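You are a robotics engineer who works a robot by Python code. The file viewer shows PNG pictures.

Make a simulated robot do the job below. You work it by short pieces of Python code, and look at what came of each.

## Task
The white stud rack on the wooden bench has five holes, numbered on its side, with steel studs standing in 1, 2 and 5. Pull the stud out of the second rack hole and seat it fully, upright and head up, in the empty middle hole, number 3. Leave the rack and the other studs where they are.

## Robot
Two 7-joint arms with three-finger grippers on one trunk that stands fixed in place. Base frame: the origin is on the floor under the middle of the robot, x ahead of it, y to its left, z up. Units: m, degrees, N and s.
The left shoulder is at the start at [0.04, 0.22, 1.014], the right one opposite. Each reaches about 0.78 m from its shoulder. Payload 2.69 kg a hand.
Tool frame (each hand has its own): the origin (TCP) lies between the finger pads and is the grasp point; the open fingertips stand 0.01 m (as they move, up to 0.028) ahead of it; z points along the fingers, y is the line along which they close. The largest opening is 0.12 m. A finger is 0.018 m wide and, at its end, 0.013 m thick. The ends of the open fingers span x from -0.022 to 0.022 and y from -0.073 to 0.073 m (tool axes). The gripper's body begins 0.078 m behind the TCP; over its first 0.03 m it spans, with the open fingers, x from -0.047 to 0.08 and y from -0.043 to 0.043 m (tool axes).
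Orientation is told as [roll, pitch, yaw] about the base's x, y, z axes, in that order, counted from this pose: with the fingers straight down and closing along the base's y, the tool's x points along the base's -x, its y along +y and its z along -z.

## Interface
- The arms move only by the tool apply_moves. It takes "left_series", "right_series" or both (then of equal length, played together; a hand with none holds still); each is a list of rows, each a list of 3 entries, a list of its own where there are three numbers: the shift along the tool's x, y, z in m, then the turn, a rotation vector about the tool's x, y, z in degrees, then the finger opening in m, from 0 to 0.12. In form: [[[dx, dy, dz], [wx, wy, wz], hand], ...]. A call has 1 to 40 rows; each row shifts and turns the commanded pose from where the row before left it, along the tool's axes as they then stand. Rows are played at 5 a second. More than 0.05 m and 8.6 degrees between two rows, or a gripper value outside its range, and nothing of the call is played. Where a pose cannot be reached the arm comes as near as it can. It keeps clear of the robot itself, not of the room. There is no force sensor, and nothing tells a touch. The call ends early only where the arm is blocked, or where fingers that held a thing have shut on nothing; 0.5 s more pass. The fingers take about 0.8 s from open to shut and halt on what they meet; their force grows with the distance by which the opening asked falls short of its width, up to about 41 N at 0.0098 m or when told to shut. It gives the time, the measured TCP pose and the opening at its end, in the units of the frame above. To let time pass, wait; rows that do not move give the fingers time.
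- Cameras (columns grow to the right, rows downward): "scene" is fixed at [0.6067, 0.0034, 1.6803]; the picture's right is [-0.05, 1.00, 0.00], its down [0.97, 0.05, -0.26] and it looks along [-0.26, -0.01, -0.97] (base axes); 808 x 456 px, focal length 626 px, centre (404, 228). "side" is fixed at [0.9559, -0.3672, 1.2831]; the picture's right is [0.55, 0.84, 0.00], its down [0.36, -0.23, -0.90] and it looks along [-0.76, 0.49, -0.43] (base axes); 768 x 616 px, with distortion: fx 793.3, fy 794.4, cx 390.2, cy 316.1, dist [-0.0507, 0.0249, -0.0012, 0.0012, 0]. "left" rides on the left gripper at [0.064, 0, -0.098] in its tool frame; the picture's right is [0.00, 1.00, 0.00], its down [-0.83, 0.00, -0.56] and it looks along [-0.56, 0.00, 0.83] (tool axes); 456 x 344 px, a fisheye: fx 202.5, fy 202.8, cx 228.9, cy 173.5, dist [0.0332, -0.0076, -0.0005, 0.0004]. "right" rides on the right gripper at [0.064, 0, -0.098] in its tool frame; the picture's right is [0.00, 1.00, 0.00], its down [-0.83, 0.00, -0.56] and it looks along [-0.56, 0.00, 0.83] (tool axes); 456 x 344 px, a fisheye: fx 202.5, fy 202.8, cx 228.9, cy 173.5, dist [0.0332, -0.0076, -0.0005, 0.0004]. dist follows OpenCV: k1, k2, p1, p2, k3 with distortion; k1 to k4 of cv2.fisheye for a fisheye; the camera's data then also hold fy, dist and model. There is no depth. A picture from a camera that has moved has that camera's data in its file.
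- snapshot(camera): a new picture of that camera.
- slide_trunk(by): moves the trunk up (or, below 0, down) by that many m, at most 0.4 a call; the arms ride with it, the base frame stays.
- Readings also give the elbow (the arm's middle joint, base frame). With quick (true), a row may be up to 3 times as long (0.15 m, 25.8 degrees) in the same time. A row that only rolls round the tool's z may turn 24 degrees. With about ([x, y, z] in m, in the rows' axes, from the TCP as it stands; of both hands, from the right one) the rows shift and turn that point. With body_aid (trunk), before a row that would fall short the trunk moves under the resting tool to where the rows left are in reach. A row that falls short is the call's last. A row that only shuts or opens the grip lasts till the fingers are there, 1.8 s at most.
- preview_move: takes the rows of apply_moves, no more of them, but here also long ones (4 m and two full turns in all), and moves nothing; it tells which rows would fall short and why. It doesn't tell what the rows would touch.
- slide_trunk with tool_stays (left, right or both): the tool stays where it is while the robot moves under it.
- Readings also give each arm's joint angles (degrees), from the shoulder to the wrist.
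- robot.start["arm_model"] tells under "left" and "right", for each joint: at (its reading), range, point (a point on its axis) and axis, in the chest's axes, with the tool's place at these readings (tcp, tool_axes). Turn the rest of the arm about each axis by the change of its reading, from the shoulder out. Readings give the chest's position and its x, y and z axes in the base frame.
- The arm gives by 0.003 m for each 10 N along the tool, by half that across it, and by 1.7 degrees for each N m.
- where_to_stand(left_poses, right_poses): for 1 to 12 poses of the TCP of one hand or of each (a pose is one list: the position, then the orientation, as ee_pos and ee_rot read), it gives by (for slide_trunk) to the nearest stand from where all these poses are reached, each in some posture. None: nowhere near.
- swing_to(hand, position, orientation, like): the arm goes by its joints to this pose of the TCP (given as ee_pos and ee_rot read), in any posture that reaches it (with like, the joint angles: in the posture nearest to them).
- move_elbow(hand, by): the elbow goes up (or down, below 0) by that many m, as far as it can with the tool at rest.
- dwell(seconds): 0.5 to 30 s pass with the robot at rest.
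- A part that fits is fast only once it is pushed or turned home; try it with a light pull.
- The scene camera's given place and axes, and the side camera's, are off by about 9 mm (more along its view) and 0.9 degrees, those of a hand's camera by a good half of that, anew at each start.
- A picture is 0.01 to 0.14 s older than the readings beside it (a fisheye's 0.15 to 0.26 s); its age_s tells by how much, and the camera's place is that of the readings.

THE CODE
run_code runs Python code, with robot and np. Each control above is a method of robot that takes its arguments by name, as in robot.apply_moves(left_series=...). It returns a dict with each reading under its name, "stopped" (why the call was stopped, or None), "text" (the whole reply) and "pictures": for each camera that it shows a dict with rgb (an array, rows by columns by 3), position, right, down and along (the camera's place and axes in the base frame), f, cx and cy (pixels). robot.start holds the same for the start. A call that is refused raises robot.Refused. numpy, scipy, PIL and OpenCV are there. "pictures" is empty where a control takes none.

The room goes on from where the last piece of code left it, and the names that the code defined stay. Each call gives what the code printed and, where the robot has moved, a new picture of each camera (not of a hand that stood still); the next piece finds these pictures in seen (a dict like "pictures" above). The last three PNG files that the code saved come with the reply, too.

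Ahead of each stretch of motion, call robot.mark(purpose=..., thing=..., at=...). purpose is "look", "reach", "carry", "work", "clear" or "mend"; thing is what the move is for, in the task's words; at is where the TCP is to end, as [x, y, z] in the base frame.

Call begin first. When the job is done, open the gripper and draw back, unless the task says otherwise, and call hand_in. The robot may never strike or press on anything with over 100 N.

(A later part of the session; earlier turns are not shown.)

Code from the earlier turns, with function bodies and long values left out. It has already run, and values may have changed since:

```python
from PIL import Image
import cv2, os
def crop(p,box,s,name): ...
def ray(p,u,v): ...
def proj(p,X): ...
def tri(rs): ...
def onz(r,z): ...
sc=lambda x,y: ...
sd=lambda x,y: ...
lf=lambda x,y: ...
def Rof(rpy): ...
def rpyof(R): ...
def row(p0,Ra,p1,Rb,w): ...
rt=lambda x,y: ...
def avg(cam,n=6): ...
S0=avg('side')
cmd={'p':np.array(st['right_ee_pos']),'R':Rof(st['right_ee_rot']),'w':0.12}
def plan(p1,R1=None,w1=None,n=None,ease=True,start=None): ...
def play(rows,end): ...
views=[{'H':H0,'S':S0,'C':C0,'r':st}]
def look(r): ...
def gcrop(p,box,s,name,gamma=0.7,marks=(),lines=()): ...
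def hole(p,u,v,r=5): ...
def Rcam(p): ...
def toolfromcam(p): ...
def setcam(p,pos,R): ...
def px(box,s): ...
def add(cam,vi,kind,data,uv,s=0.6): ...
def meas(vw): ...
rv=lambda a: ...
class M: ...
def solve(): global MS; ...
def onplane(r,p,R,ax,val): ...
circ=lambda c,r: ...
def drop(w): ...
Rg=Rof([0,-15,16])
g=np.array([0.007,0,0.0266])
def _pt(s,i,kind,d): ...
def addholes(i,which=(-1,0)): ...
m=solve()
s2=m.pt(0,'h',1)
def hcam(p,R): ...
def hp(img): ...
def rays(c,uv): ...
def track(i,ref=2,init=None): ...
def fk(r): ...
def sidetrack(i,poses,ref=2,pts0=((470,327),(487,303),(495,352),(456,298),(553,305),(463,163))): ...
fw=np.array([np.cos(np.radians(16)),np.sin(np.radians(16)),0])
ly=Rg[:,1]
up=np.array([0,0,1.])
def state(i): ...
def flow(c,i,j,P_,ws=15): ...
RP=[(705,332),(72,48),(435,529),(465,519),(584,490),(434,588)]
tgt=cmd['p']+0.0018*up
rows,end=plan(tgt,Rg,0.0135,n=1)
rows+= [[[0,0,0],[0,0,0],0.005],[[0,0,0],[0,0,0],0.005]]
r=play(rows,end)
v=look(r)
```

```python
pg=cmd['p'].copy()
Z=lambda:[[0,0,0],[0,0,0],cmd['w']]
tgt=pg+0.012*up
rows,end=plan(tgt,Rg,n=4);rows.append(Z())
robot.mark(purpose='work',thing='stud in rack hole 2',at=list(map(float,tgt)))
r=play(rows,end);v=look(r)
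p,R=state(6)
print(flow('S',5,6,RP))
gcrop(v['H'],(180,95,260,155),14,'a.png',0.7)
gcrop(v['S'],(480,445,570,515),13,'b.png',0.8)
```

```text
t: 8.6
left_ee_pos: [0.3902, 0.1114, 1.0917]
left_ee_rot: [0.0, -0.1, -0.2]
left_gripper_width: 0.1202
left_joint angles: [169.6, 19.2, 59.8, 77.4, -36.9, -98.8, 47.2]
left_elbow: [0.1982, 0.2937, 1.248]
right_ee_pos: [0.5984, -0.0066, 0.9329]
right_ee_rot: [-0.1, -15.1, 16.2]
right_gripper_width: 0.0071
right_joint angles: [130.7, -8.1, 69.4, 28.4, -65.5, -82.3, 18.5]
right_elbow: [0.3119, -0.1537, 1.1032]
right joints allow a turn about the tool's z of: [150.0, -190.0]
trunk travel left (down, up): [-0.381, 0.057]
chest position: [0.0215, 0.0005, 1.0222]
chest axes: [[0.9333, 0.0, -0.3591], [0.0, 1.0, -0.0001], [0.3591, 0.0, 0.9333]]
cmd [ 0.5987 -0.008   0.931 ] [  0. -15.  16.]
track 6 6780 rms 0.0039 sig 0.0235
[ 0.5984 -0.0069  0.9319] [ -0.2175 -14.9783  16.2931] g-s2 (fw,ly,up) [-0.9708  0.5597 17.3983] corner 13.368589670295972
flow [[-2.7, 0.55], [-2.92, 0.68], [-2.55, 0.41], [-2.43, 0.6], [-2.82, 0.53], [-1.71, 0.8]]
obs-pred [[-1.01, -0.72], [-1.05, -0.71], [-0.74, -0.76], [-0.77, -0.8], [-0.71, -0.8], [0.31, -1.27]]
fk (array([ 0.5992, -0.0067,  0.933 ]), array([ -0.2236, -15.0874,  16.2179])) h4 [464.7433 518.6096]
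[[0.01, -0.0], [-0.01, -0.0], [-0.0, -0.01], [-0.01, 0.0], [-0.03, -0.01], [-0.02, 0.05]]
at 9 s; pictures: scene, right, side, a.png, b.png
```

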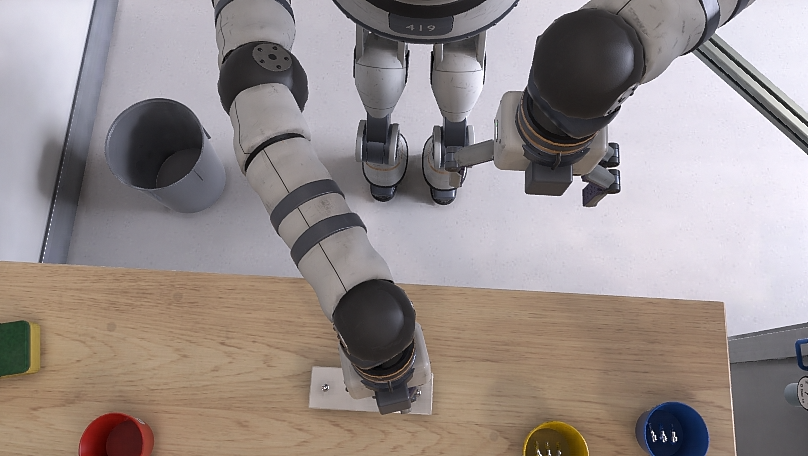

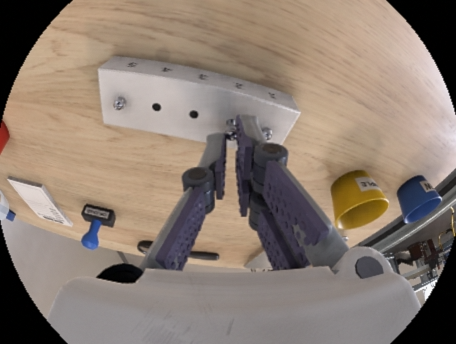

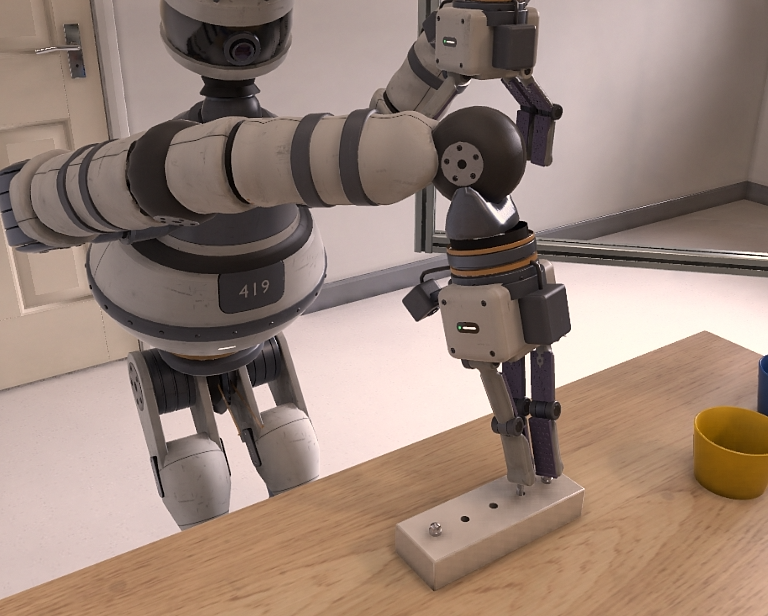

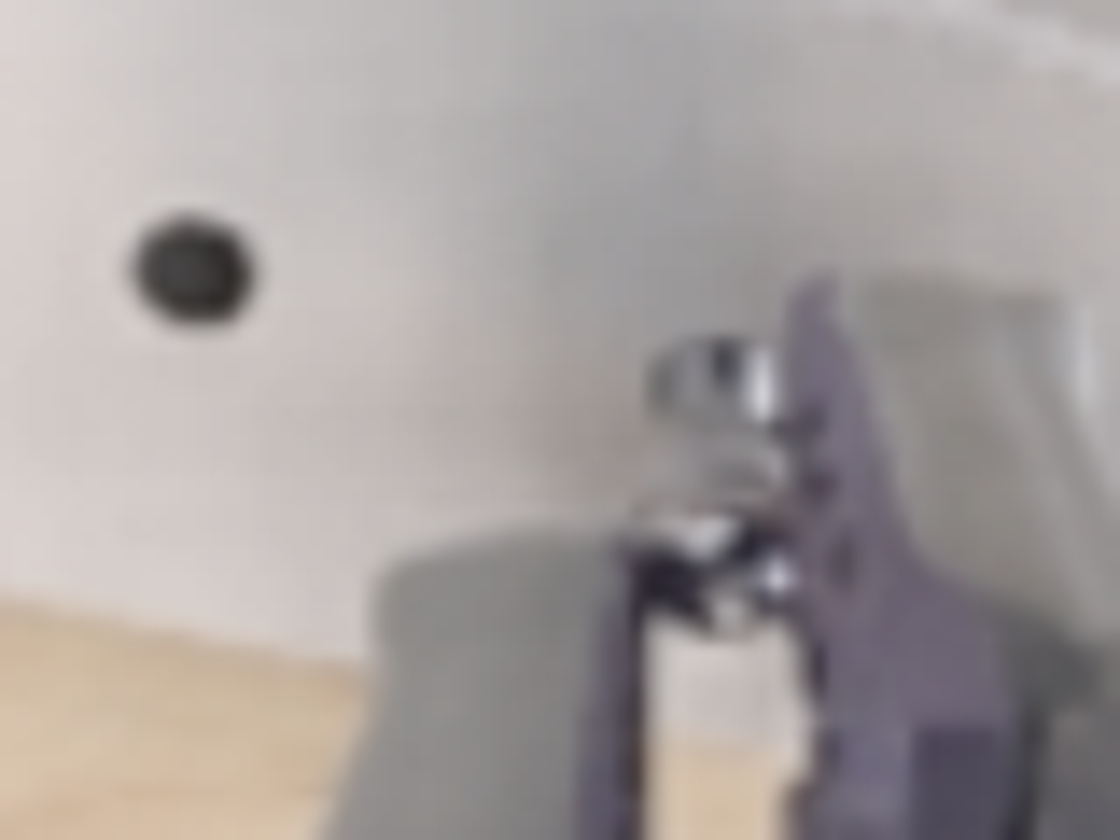

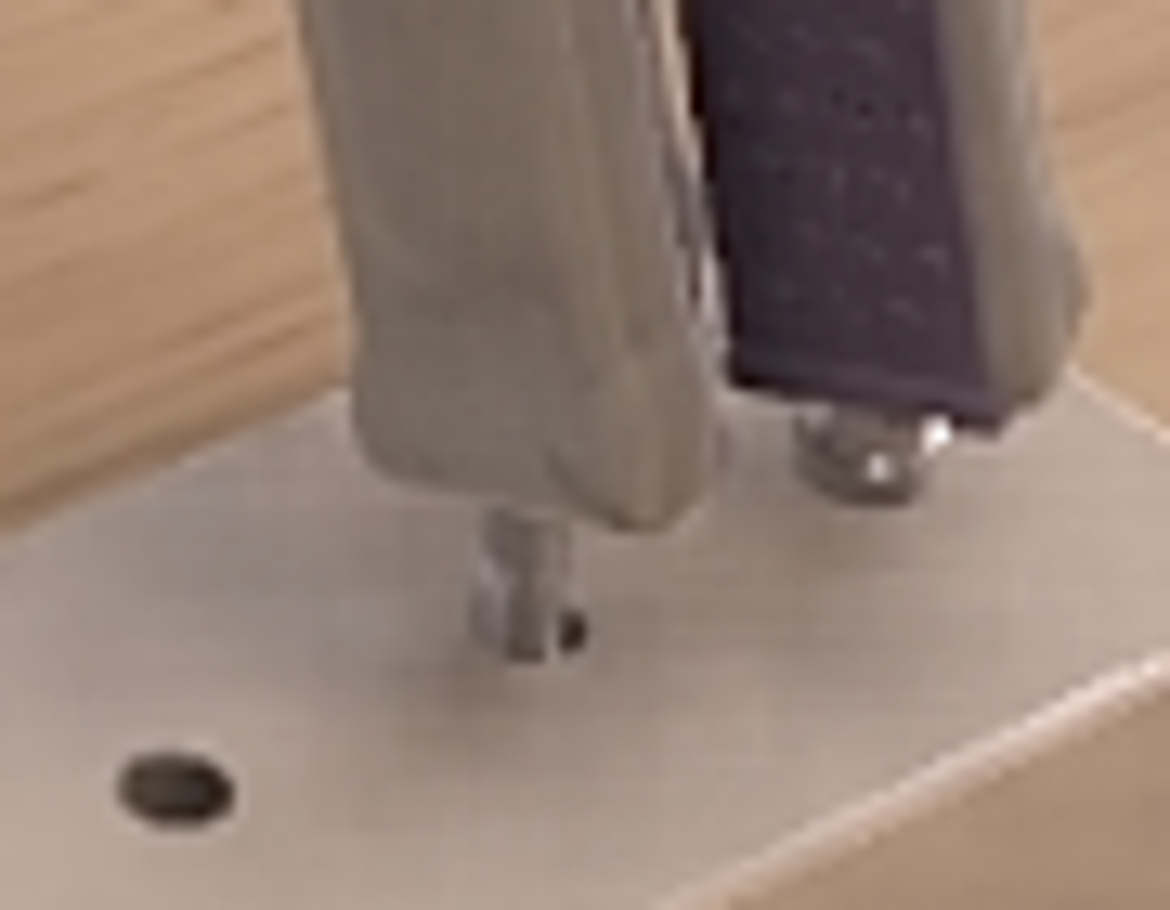

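```python
tgt=pg+0.025*up+0.0006*fw-0.0003*ly
rows,end=plan(tgt,Rg,n=4);rows+=[Z(),Z()]
print(robot.preview_move(right_series=rows)['text'])
robot.mark(purpose='work',thing='stud in rack hole 2',at=list(map(float,tgt)))
r=play(rows,end);v=look(r)
p,R=state(7)
print(flow('S',5,7,RP))
gcrop(v['H'],(180,90,260,150),14,'a.png',0.9)
gcrop(v['S'],(480,445,570,515),13,'b.png',0.9)
```

```text
every row is in reach
t: 9.8
left_ee_pos: [0.3902, 0.1114, 1.0917]
left_ee_rot: [0.0, -0.1, -0.2]
left_gripper_width: 0.1202
left_joint angles: [169.6, 19.2, 59.8, 77.4, -36.9, -98.8, 47.2]
left_elbow: [0.1982, 0.2937, 1.248]
right_ee_pos: [0.5993, -0.0065, 0.9453]
right_ee_rot: [-0.1, -15.1, 16.2]
right_gripper_width: 0.0071
right_joint angles: [130.8, -11.0, 69.6, 21.6, -64.8, -85.0, 15.2]
right_elbow: [0.3083, -0.1413, 1.0992]
right joints allow a turn about the tool's z of: [160.0, -190.0]
trunk travel left (down, up): [-0.381, 0.057]
chest position: [0.0214, 0.0005, 1.0222]
chest axes: [[0.9333, 0.0, -0.3591], [0.0, 1.0, 0.0], [0.3591, 0.0, 0.9333]]
cmd [ 0.5993 -0.0081  0.944 ] [  0. -15.  16.]
track 7 6774 rms 0.0043 sig 0.0235
[ 0.5998 -0.0073  0.9454] [ -0.1446 -14.8256  16.247 ] g-s2 (fw,ly,up) [ 0.2535 -0.185  30.8938] corner 26.911206240012753
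flow [[-0.63, -15.77], [-0.43, -16.54], [-0.34, -15.81], [-0.61, -15.94], [0.21, -16.43], [-2.35, -17.72]]
obs-pred [[-0.93, -0.19], [-0.88, -0.28], [-0.85, -0.29], [-0.79, -0.06], [-0.91, -0.25], [-2.6, 0.68]]
fk (array([ 0.5998, -0.0064,  0.9459]), array([ -0.1842, -15.0914,  16.2115])) h4 [464.7394 518.6062]
[[0.0, -0.01], [-0.02, -0.0], [-0.03, 0.01], [-0.01, 0.0], [-0.1, -0.03], [-0.01, 0.07]]
at 10 s; pictures: scene, right, side, a.png, b.png
```

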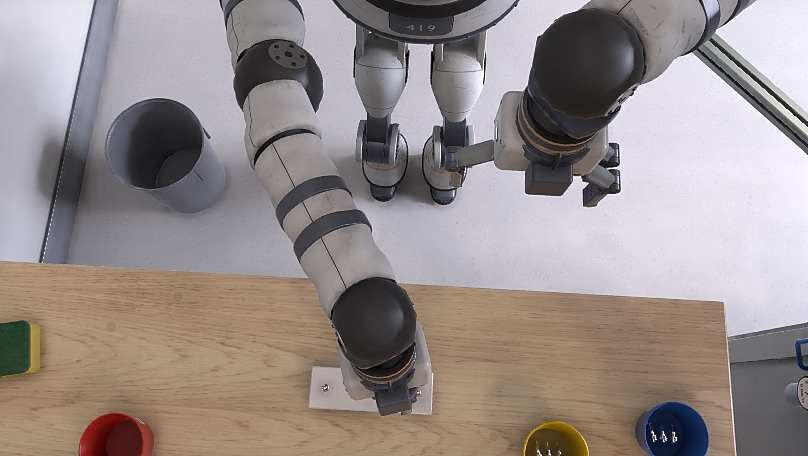

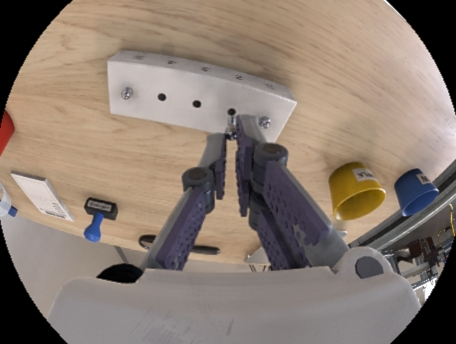

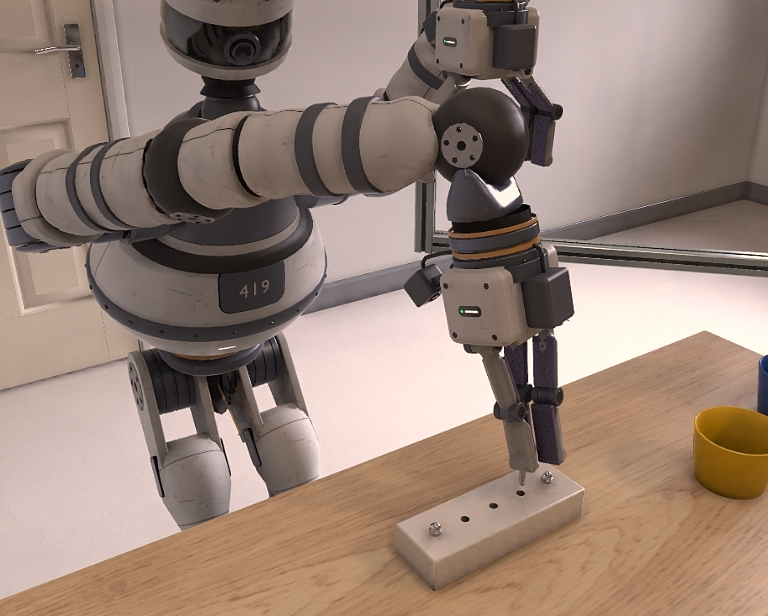

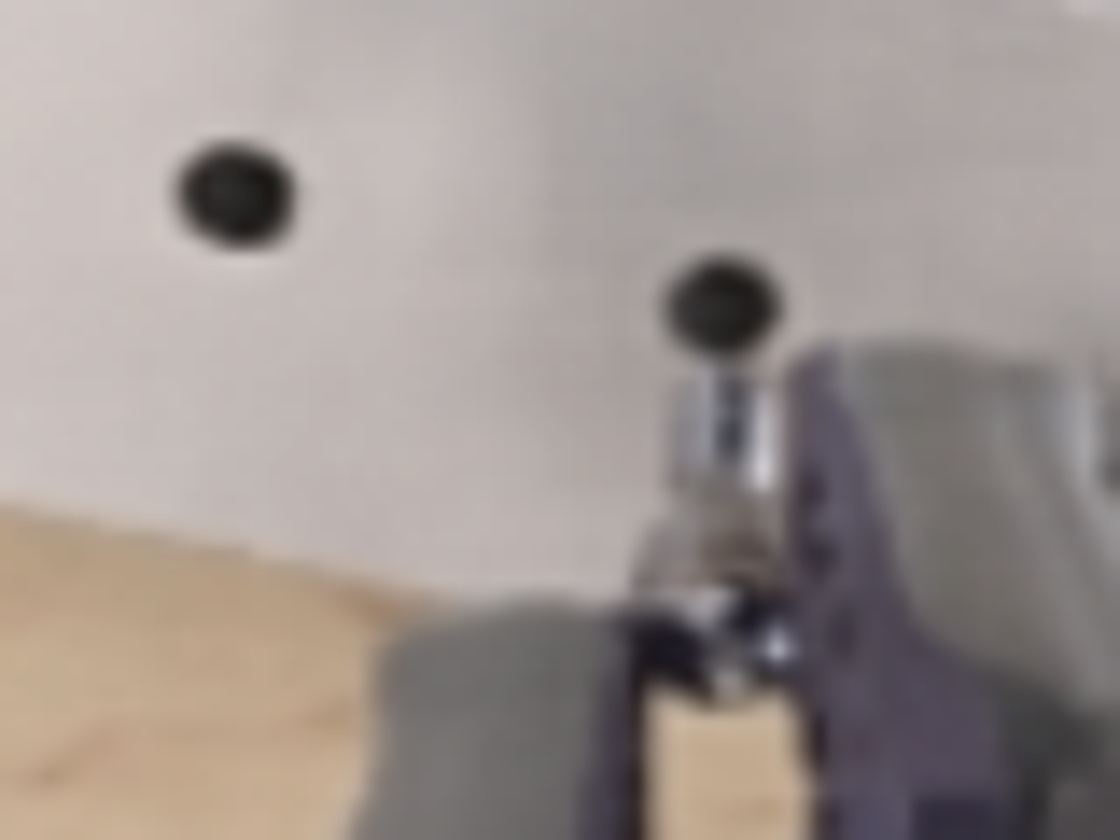

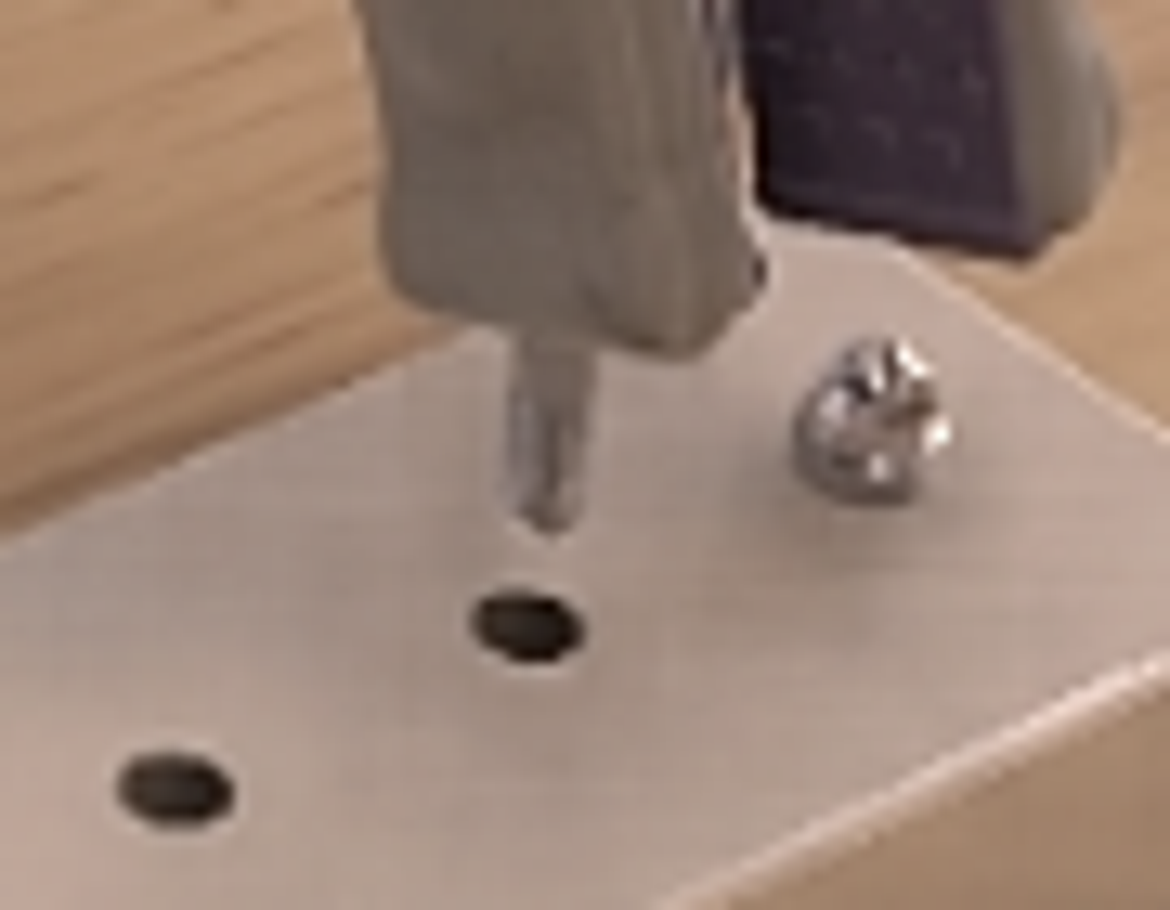

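```python
cS=m.cam('S',0);cH=hcam(p,R);zt=m.rack[2]
hs={k:onz(ray(cS,*hole(v['S'],*proj(cS,m.pt(0,'h',k))[0],5.5)),zt) for k in (-1,0,1)}
hh={k:onz(ray(cH,*hole(v['H'],*proj(cH,m.pt(0,'h',k))[0],4.8)),zt) for k in (-1,0,1)}
print(hs,hh,sep='\n');print(hs[0]-hs[1],hh[0]-hh[1],hs[-1]-hs[0],hh[-1]-hh[0])
def off(c,uv,h):
    o,d=ray(c,*uv);n=np.cross(d,up);n/=np.linalg.norm(n);t=np.dot((h-o)[:2],d[:2])/np.dot(d[:2],d[:2]);return n[:2],np.dot(o-h,n),(o+t*d)[2]-h[2]
def tipoff(us,uh,a,b):
    n1,e1,z1=off(cS,us,a);n2,e2,z2=off(cH,uh,b);e=np.linalg.solve([n1,n2],[e1,e2]);print('e',e1*1e3,e2*1e3,'z',z1*1e3,z2*1e3,'xy mm',e*1e3);return np.r_[e,0]
e=tipoff(px((480,445),13)(543,500),px((180,90),14)(727,410),hs[1],hh[1])
e2=tipoff(px((480,445),13)(556,365),px((180,90),14)(722,590),hs[1],hh[1])
d23=(hs[0]-hs[1]+hh[0]-hh[1])/2
tgt=cmd['p']+d23-np.clip(e,-.0005,.0005)-0.005*up
p0=cmd['p'];n=6;rows=[];pp=p0
for i in range(1,n+1):
    t=i/n;s=3*t*t-2*t**3;q=p0+(tgt-p0)*s;q[2]=p0[2]+(tgt[2]-p0[2])*s*s;rows.append(row(pp,Rg,q,Rg,cmd['w']));pp=q
rows+=[Z(),Z()]
robot.mark(purpose='carry',thing='stud, to rack hole 3',at=list(map(float,tgt)))
r=play(rows,{'p':tgt});v=look(r)
p,R=state(8);cH=hcam(p,R)
h2=onz(ray(cS,*hole(v['S'],*proj(cS,hs[1])[0],5.5)),zt)
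h4h=onz(ray(cH,*hole(v['H'],*proj(cH,hh[-1])[0],4.8)),zt);h3h=hh[0]+h4h-hh[-1];print(h4h-hh[-1])
gcrop(v['H'],(205,100,260,145),20,'a.png',0.9,marks=proj(cH,[h3h+z*up for z in (0,.005,.01,.015,.02,.025)]),lines=[proj(cH,circ(h3h,.0034))])
gcrop(v['S'],(468,475,523,520),20,'b.png',0.9,marks=proj(cS,[hs[0]+z*up for z in (0,.005,.01,.015)]),lines=[proj(cS,circ(hs[0],.0034))])
```

```text
{-1: array([ 0.5994, -0.0628,  0.887 ]), 0: array([ 0.5992, -0.0349,  0.887 ]), 1: array([ 0.599 , -0.0072,  0.887 ])}
{-1: array([ 0.5996, -0.0629,  0.887 ]), 0: array([ 0.5994, -0.0351,  0.887 ]), 1: array([ 0.5994, -0.0071,  0.887 ])}
[ 0.0002 -0.0277  0.    ] [ 0.    -0.028  0.   ] [ 0.0002 -0.0279  0.    ] [ 0.0002 -0.0279  0.    ]
e 0.12741269150157075 -0.0417290270867565 z 9.529981676563605 10.317331281134434 xy mm [0.1034 0.0768]
e 0.16051510574609898 0.3646982505628711 z 19.441204655118447 26.516568639312844 xy mm [ 0.4645 -0.2366]
t: 11.5
left_ee_pos: [0.3902, 0.1114, 1.0918]
left_ee_rot: [-0.1, -0.1, -0.2]
left_gripper_width: 0.1202
left_joint angles: [169.6, 19.2, 59.8, 77.4, -36.9, -98.8, 47.2]
left_elbow: [0.1982, 0.2937, 1.248]
right_ee_pos: [0.5987, -0.0365, 0.9404]
right_ee_rot: [-0.1, -15.1, 16.2]
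right_gripper_width: 0.0071
right_joint angles: [133.1, -1.7, 68.5, 36.3, -64.7, -81.2, 19.2]
right_elbow: [0.312, -0.1867, 1.1167]
right joints allow a turn about the tool's z of: [150.0, -190.0]
trunk travel left (down, up): [-0.381, 0.057]
chest position: [0.0214, 0.0005, 1.0222]
chest axes: [[0.9333, 0.0, -0.3591], [0.0, 1.0, 0.0], [0.3591, 0.0, 0.9333]]
cmd [ 0.5993 -0.036   0.939 ] [  0. -15.  16.]
track 8 6523 rms 0.0048 sig 0.0214
[ 0.6001 -0.0355  0.9405] [ -0.2125 -14.9787  16.2639] g-s2 (fw,ly,up) [ -7.2064 -27.4586  26.0488] corner 22.01962045340744
flow [[-34.84, 0.64], [-35.64, -0.22], [-34.36, 1.4], [-35.14, -0.13], [-33.04, -0.45], [-35.33, -5.18]]
obs-pred [[-1.28, -0.27], [-1.51, -0.32], [-1.18, -0.35], [-1.09, -0.1], [-1.26, -0.59], [1.46, -0.37]]
fk (array([ 0.6   , -0.0358,  0.9415]), array([ -0.1975, -15.1478,  16.2212])) h4 [464.8072 518.6127]
[-0.      0.0001  0.    ]
at 12 s; pictures: scene, right, side, a.png, b.png
```

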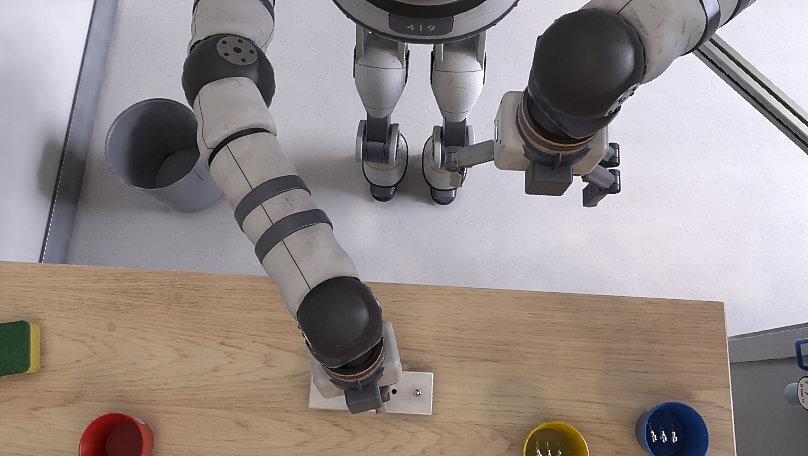

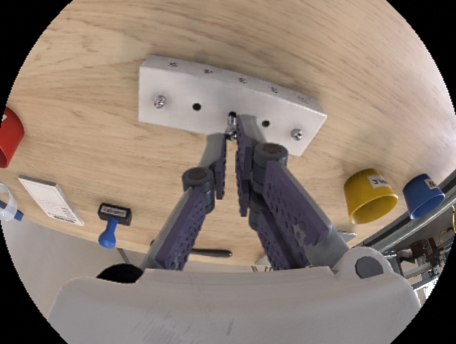

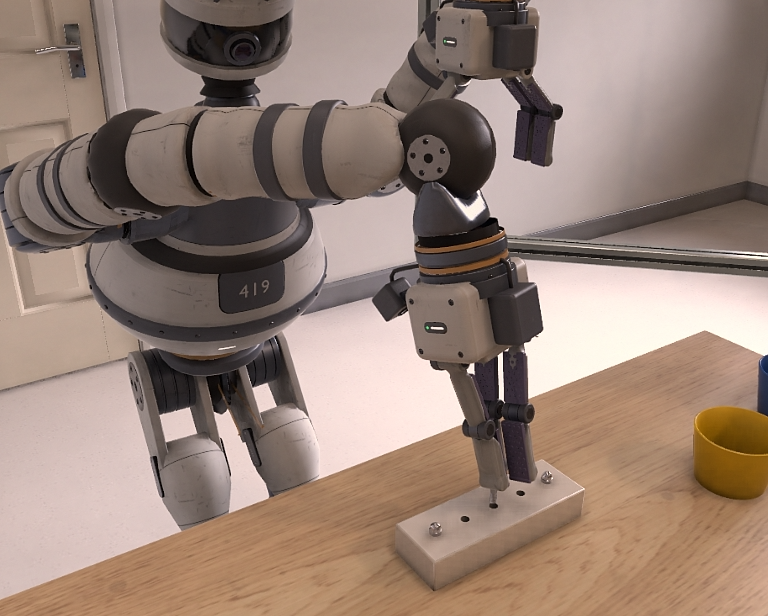

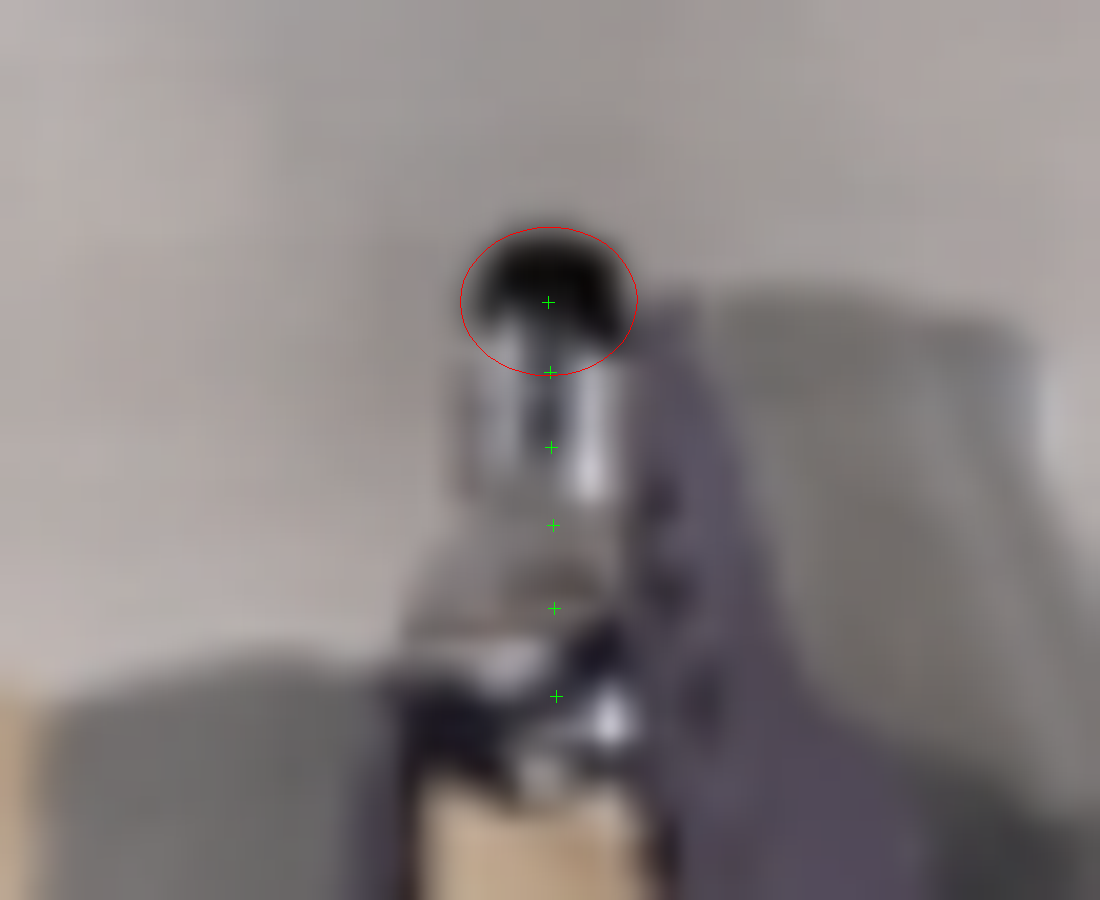

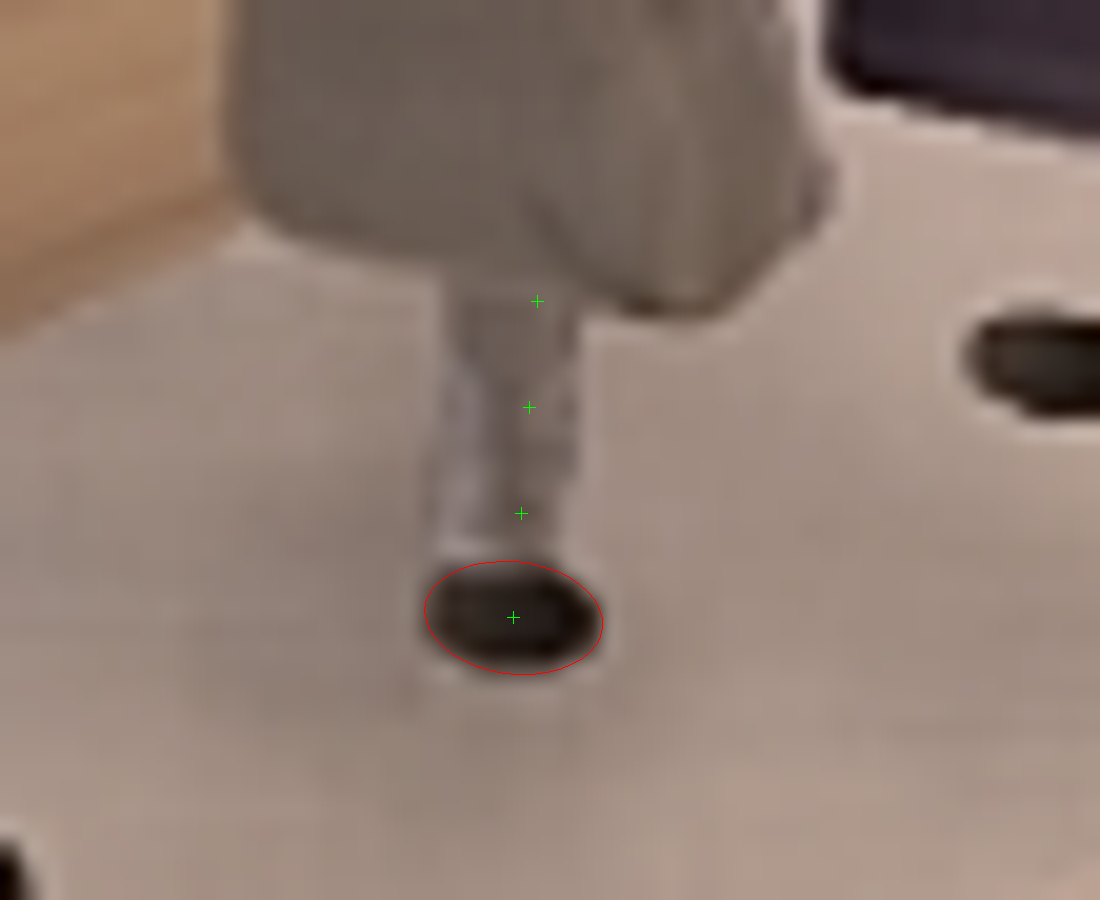

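```python
e=tipoff(px((468,475),20)(502,500),px((205,100),20)(538,400),hs[0],h3h)
p0=cmd['p'];tgt=p0-e-0.010*up
ws=[p0-0.7*e-0.0007*up,p0-e-0.002*up,p0-e-0.004*up,p0-e-0.0065*up,p0-e-0.009*up,tgt]
rows=[];pp=p0
for q in ws: rows.append(row(pp,Rg,q,Rg,cmd['w']));pp=q
rows+=[Z()]
robot.mark(purpose='carry',thing='stud, into rack hole 3',at=list(map(float,tgt)))
r=play(rows,{'p':tgt});v=look(r)
p,R=state(9);cH=hcam(p,R);print(flow('S',8,9,RP))
gcrop(v['H'],(205,100,260,145),20,'a.png',0.9,marks=proj(cH,[h3h+z*up for z in (0,.005,.01,.015,.02,.025)]),lines=[proj(cH,circ(h3h,.0034))])
gcrop(v['S'],(468,475,523,520),20,'b.png',0.9,marks=proj(cS,[hs[0]+z*up for z in (0,.005,.01,.015)]),lines=[proj(cS,circ(hs[0],.0034))])
```

```text
e -0.7779402629509387 0.47489400625282957 z 5.529679592553682 6.841996631621772 xy mm [-0.452  -0.6411]
t: 13.4
left_ee_pos: [0.3902, 0.1114, 1.0918]
left_ee_rot: [-0.1, -0.1, -0.2]
left_gripper_width: 0.1202
left_joint angles: [169.6, 19.2, 59.8, 77.4, -36.9, -98.8, 47.2]
left_elbow: [0.1982, 0.2937, 1.248]
right_ee_pos: [0.6007, -0.0357, 0.9311]
right_ee_rot: [-0.1, -15.1, 16.2]
right_gripper_width: 0.0049
right_joint angles: [132.4, -1.3, 67.9, 37.7, -64.8, -79.8, 20.0]
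right_elbow: [0.3154, -0.1875, 1.1109]
right joints allow a turn about the tool's z of: [150.0, -190.0]
trunk travel left (down, up): [-0.381, 0.057]
chest position: [0.0214, 0.0005, 1.0222]
chest axes: [[0.9333, 0.0, -0.3591], [0.0, 1.0, 0.0], [0.3591, 0.0, 0.9333]]
cmd [ 0.5998 -0.0354  0.929 ] [  0. -15.  16.]
track 9 6506 rms 0.0047 sig 0.0214
[ 0.5999 -0.0347  0.9301] [ -0.2399 -14.9415  16.2872] g-s2 (fw,ly,up) [ -7.1587 -26.5856  15.6036] corner 11.844900354866073
flow [[-33.74, 14.4], [-34.5, 14.28], [-33.42, 15.16], [-33.73, 13.8], [-32.54, 13.78], [-33.19, 10.68]]
obs-pred [[-0.79, -0.12], [-0.87, -0.14], [-0.59, -0.15], [-0.44, -0.06], [-0.58, -0.67], [2.7, -0.91]]
fk (array([ 0.6006, -0.0349,  0.9309]), array([ -0.1604, -15.0943,  16.1669])) h4 [464.8117 518.59  ]
[[0.0, 0.01], [0.01, -0.0], [0.0, 0.02], [-0.02, -0.03], [0.0, 0.01], [-0.02, -0.02]]
at 13 s; pictures: scene, right, side, a.png, b.png
```

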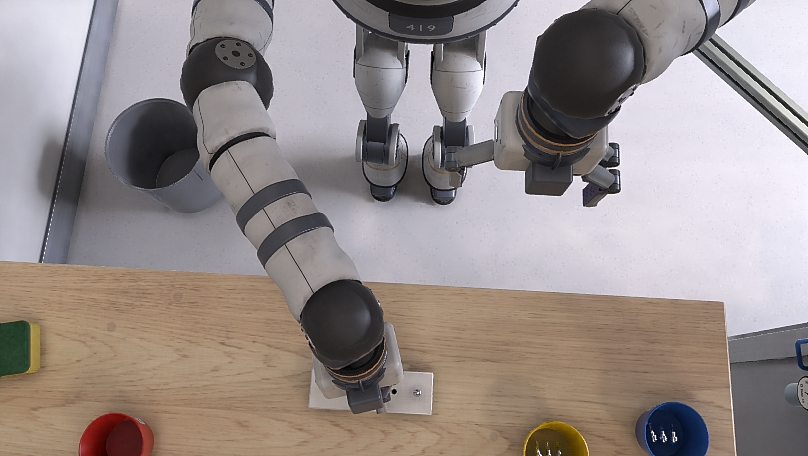

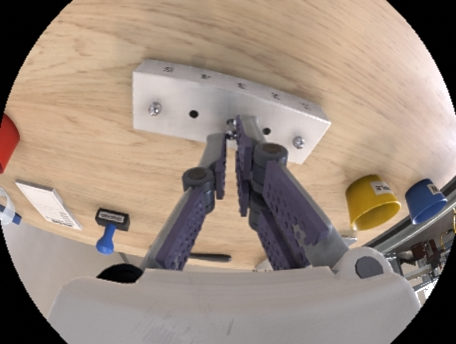

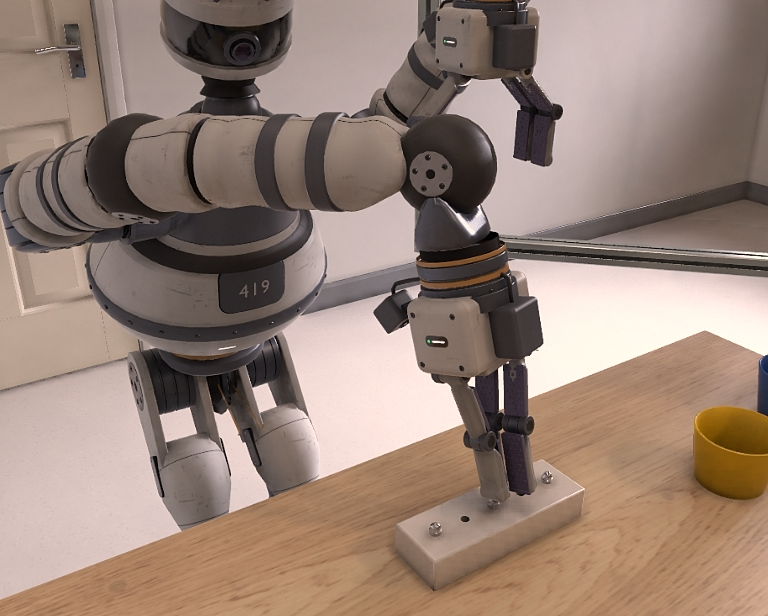

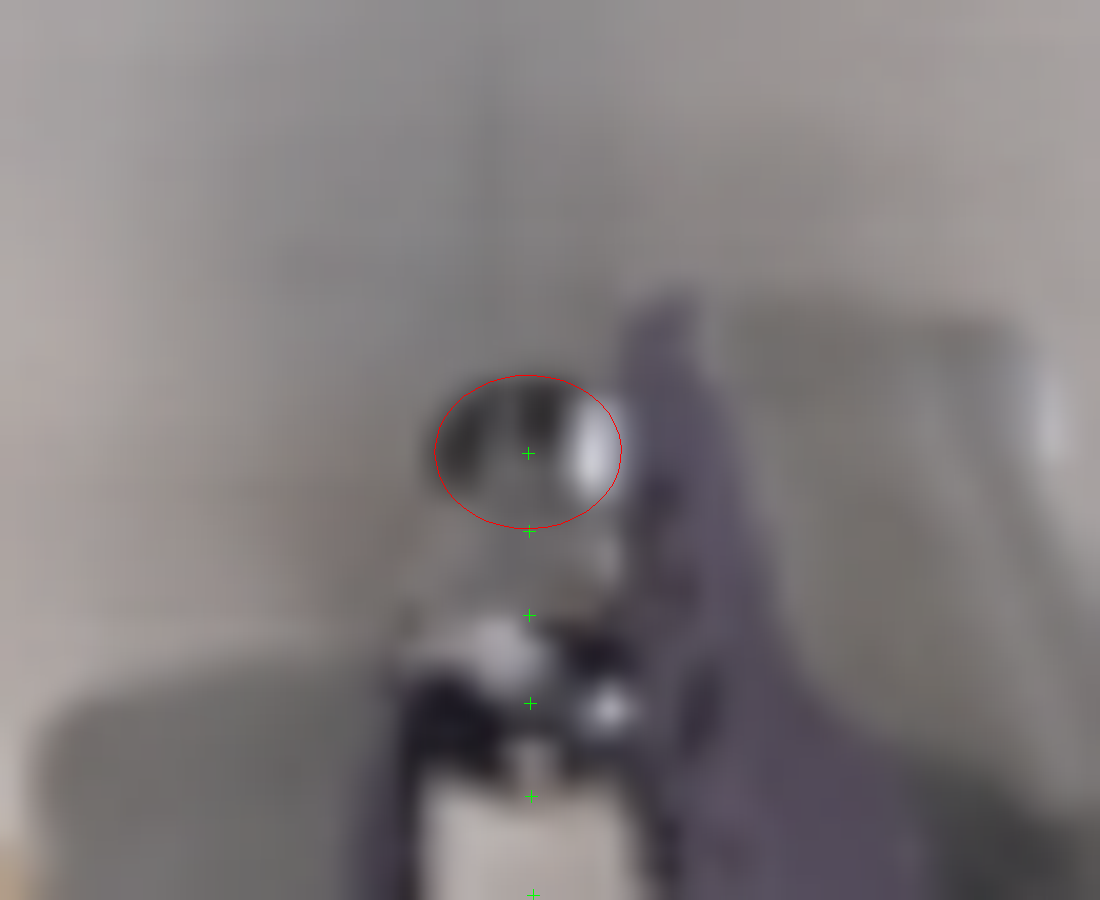

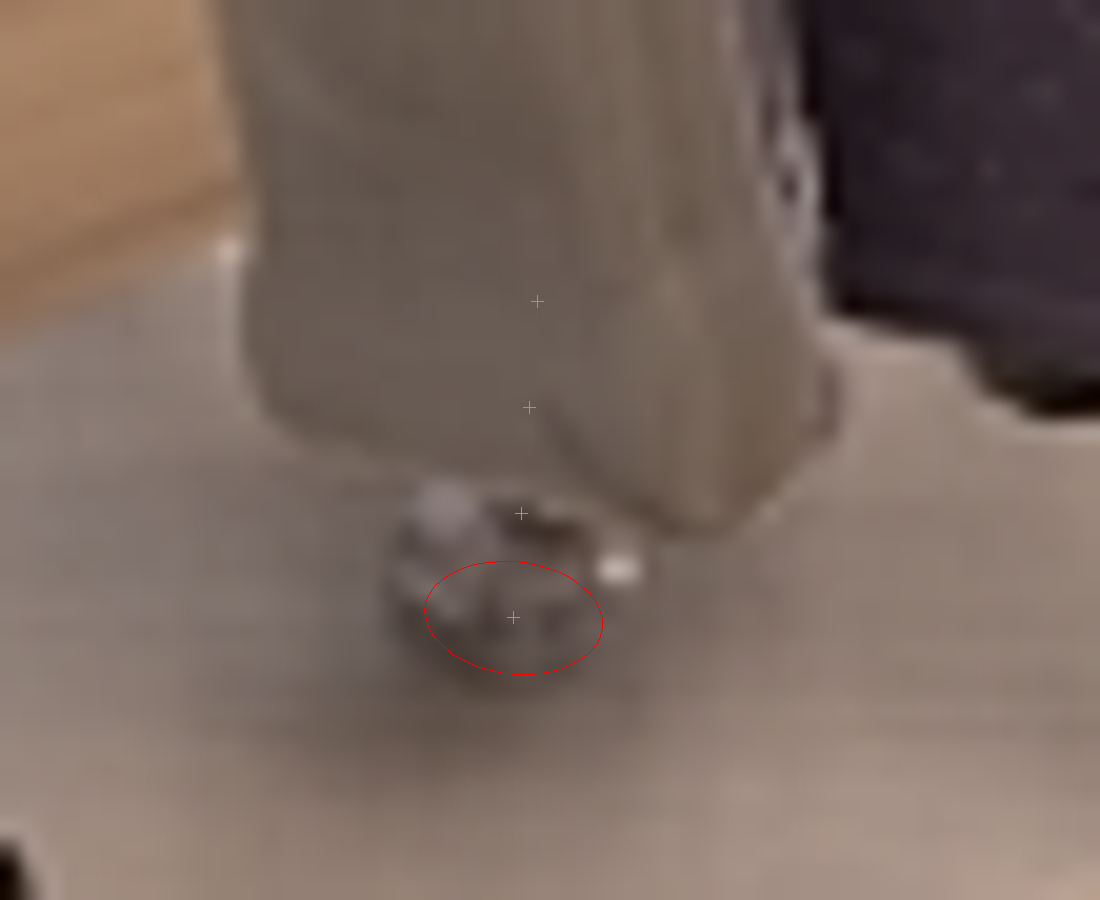

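```python
print(r['stopped'])
S9=avg('side');H9=avg('right')
def tile(p,c,s=18,h=14):
    A=np.array([[1/s,0,c[0]-h],[0,1/s,c[1]-h-2]]);return cv2.warpAffine(p['rgb'],A,(2*h*s,2*h*s),flags=cv2.INTER_CUBIC|cv2.WARP_INVERSE_MAP)
Image.fromarray(np.hstack([tile(S0,proj(cS,s2)[0]),tile(S9,proj(cS,hs[0])[0])])).save('a.png')
gcrop(H9,(205,100,260,145),16,'b.png',0.9)
```

```text
None
at 13 s; pictures: a.png, b.png
```

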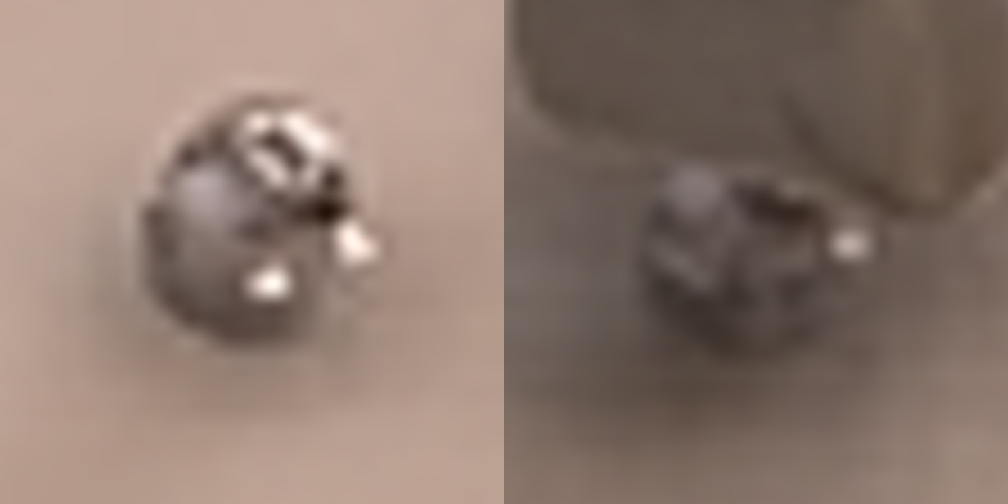

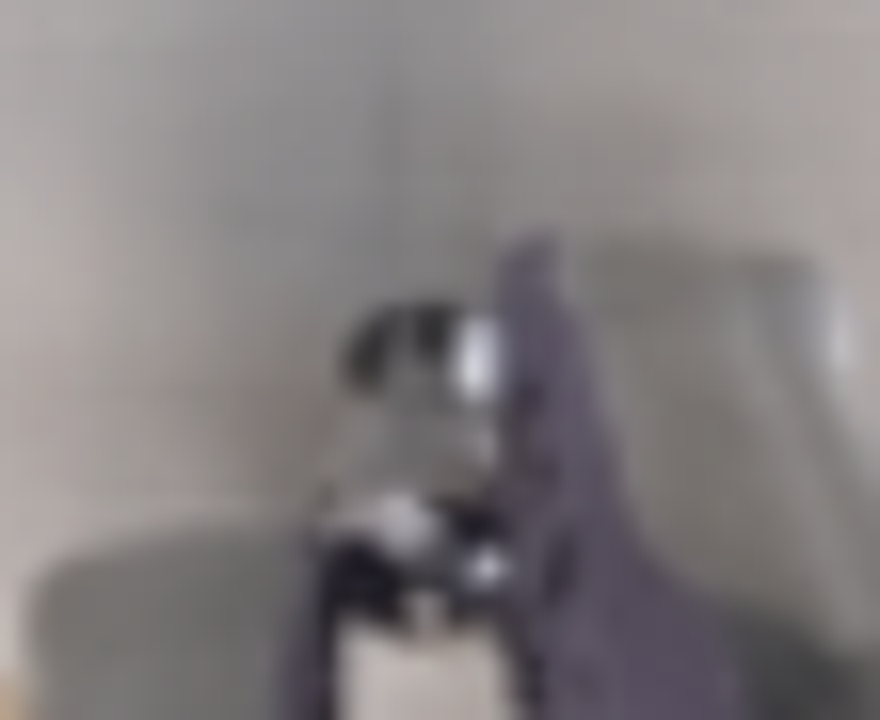

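```python
p0=cmd['p'];tgt=p0+0.085*up-0.05*fw;n=7;rows=[];pp=p0
for i in range(1,n+1):
    t=i/n;s=3*t*t-2*t**3;q=p0+0.085*up*s-0.05*fw*s**1.5;rows.append(row(pp,Rg,q,Rg,0.015+0.065*t));pp=q
robot.mark(purpose='clear',thing='stud in rack hole 3',at=list(map(float,tgt)))
r=play(rows,{'p':tgt,'w':0.08});v=look(r)
d=hs[1]-hs[0]
Image.fromarray(np.hstack([tile(S0,proj(cS,s2)[0],12)]+[tile(v['S'],proj(cS,hs[0]+k*d)[0],12) for k in (-2,0,2)])).save('a.png')
gcrop(v['S'],(380,440,600,600),5,'b.png',1)
gcrop(v['H'],(150,80,320,170),7,'c.png',1)
print(flow('S',0,10,RP))
```

```text
t: 15.3
left_ee_pos: [0.3905, 0.1114, 1.0913]
left_ee_rot: [0.0, -0.1, -0.2]
left_gripper_width: 0.1202
left_joint angles: [169.4, 19.2, 59.8, 77.5, -36.9, -98.8, 47.2]
left_elbow: [0.1982, 0.2937, 1.248]
right_ee_pos: [0.5532, -0.0482, 1.0157]
right_ee_rot: [-0.1, -15.0, 16.1]
right_gripper_width: 0.08
right_joint angles: [142.7, 6.8, 74.4, 51.9, -65.4, -87.7, 27.1]
right_elbow: [0.2904, -0.2258, 1.16]
right joints allow a turn about the tool's z of: [150.0, -200.0]
trunk travel left (down, up): [-0.381, 0.057]
chest position: [0.0214, 0.0005, 1.0225]
chest axes: [[0.9336, 0.0, -0.3584], [0.0, 1.0, 0.0], [0.3584, 0.0, 0.9336]]
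cmd [ 0.5517 -0.0492  1.014 ] [  0. -15.  16.]
[[0.01, 0.03], [-17.35, -1.57], [-0.22, -0.31], [-0.2, -0.39], [-0.54, -0.6], [0.01, -0.16]]
at 15 s; pictures: scene, right, side, a.png, b.png, c.png
```

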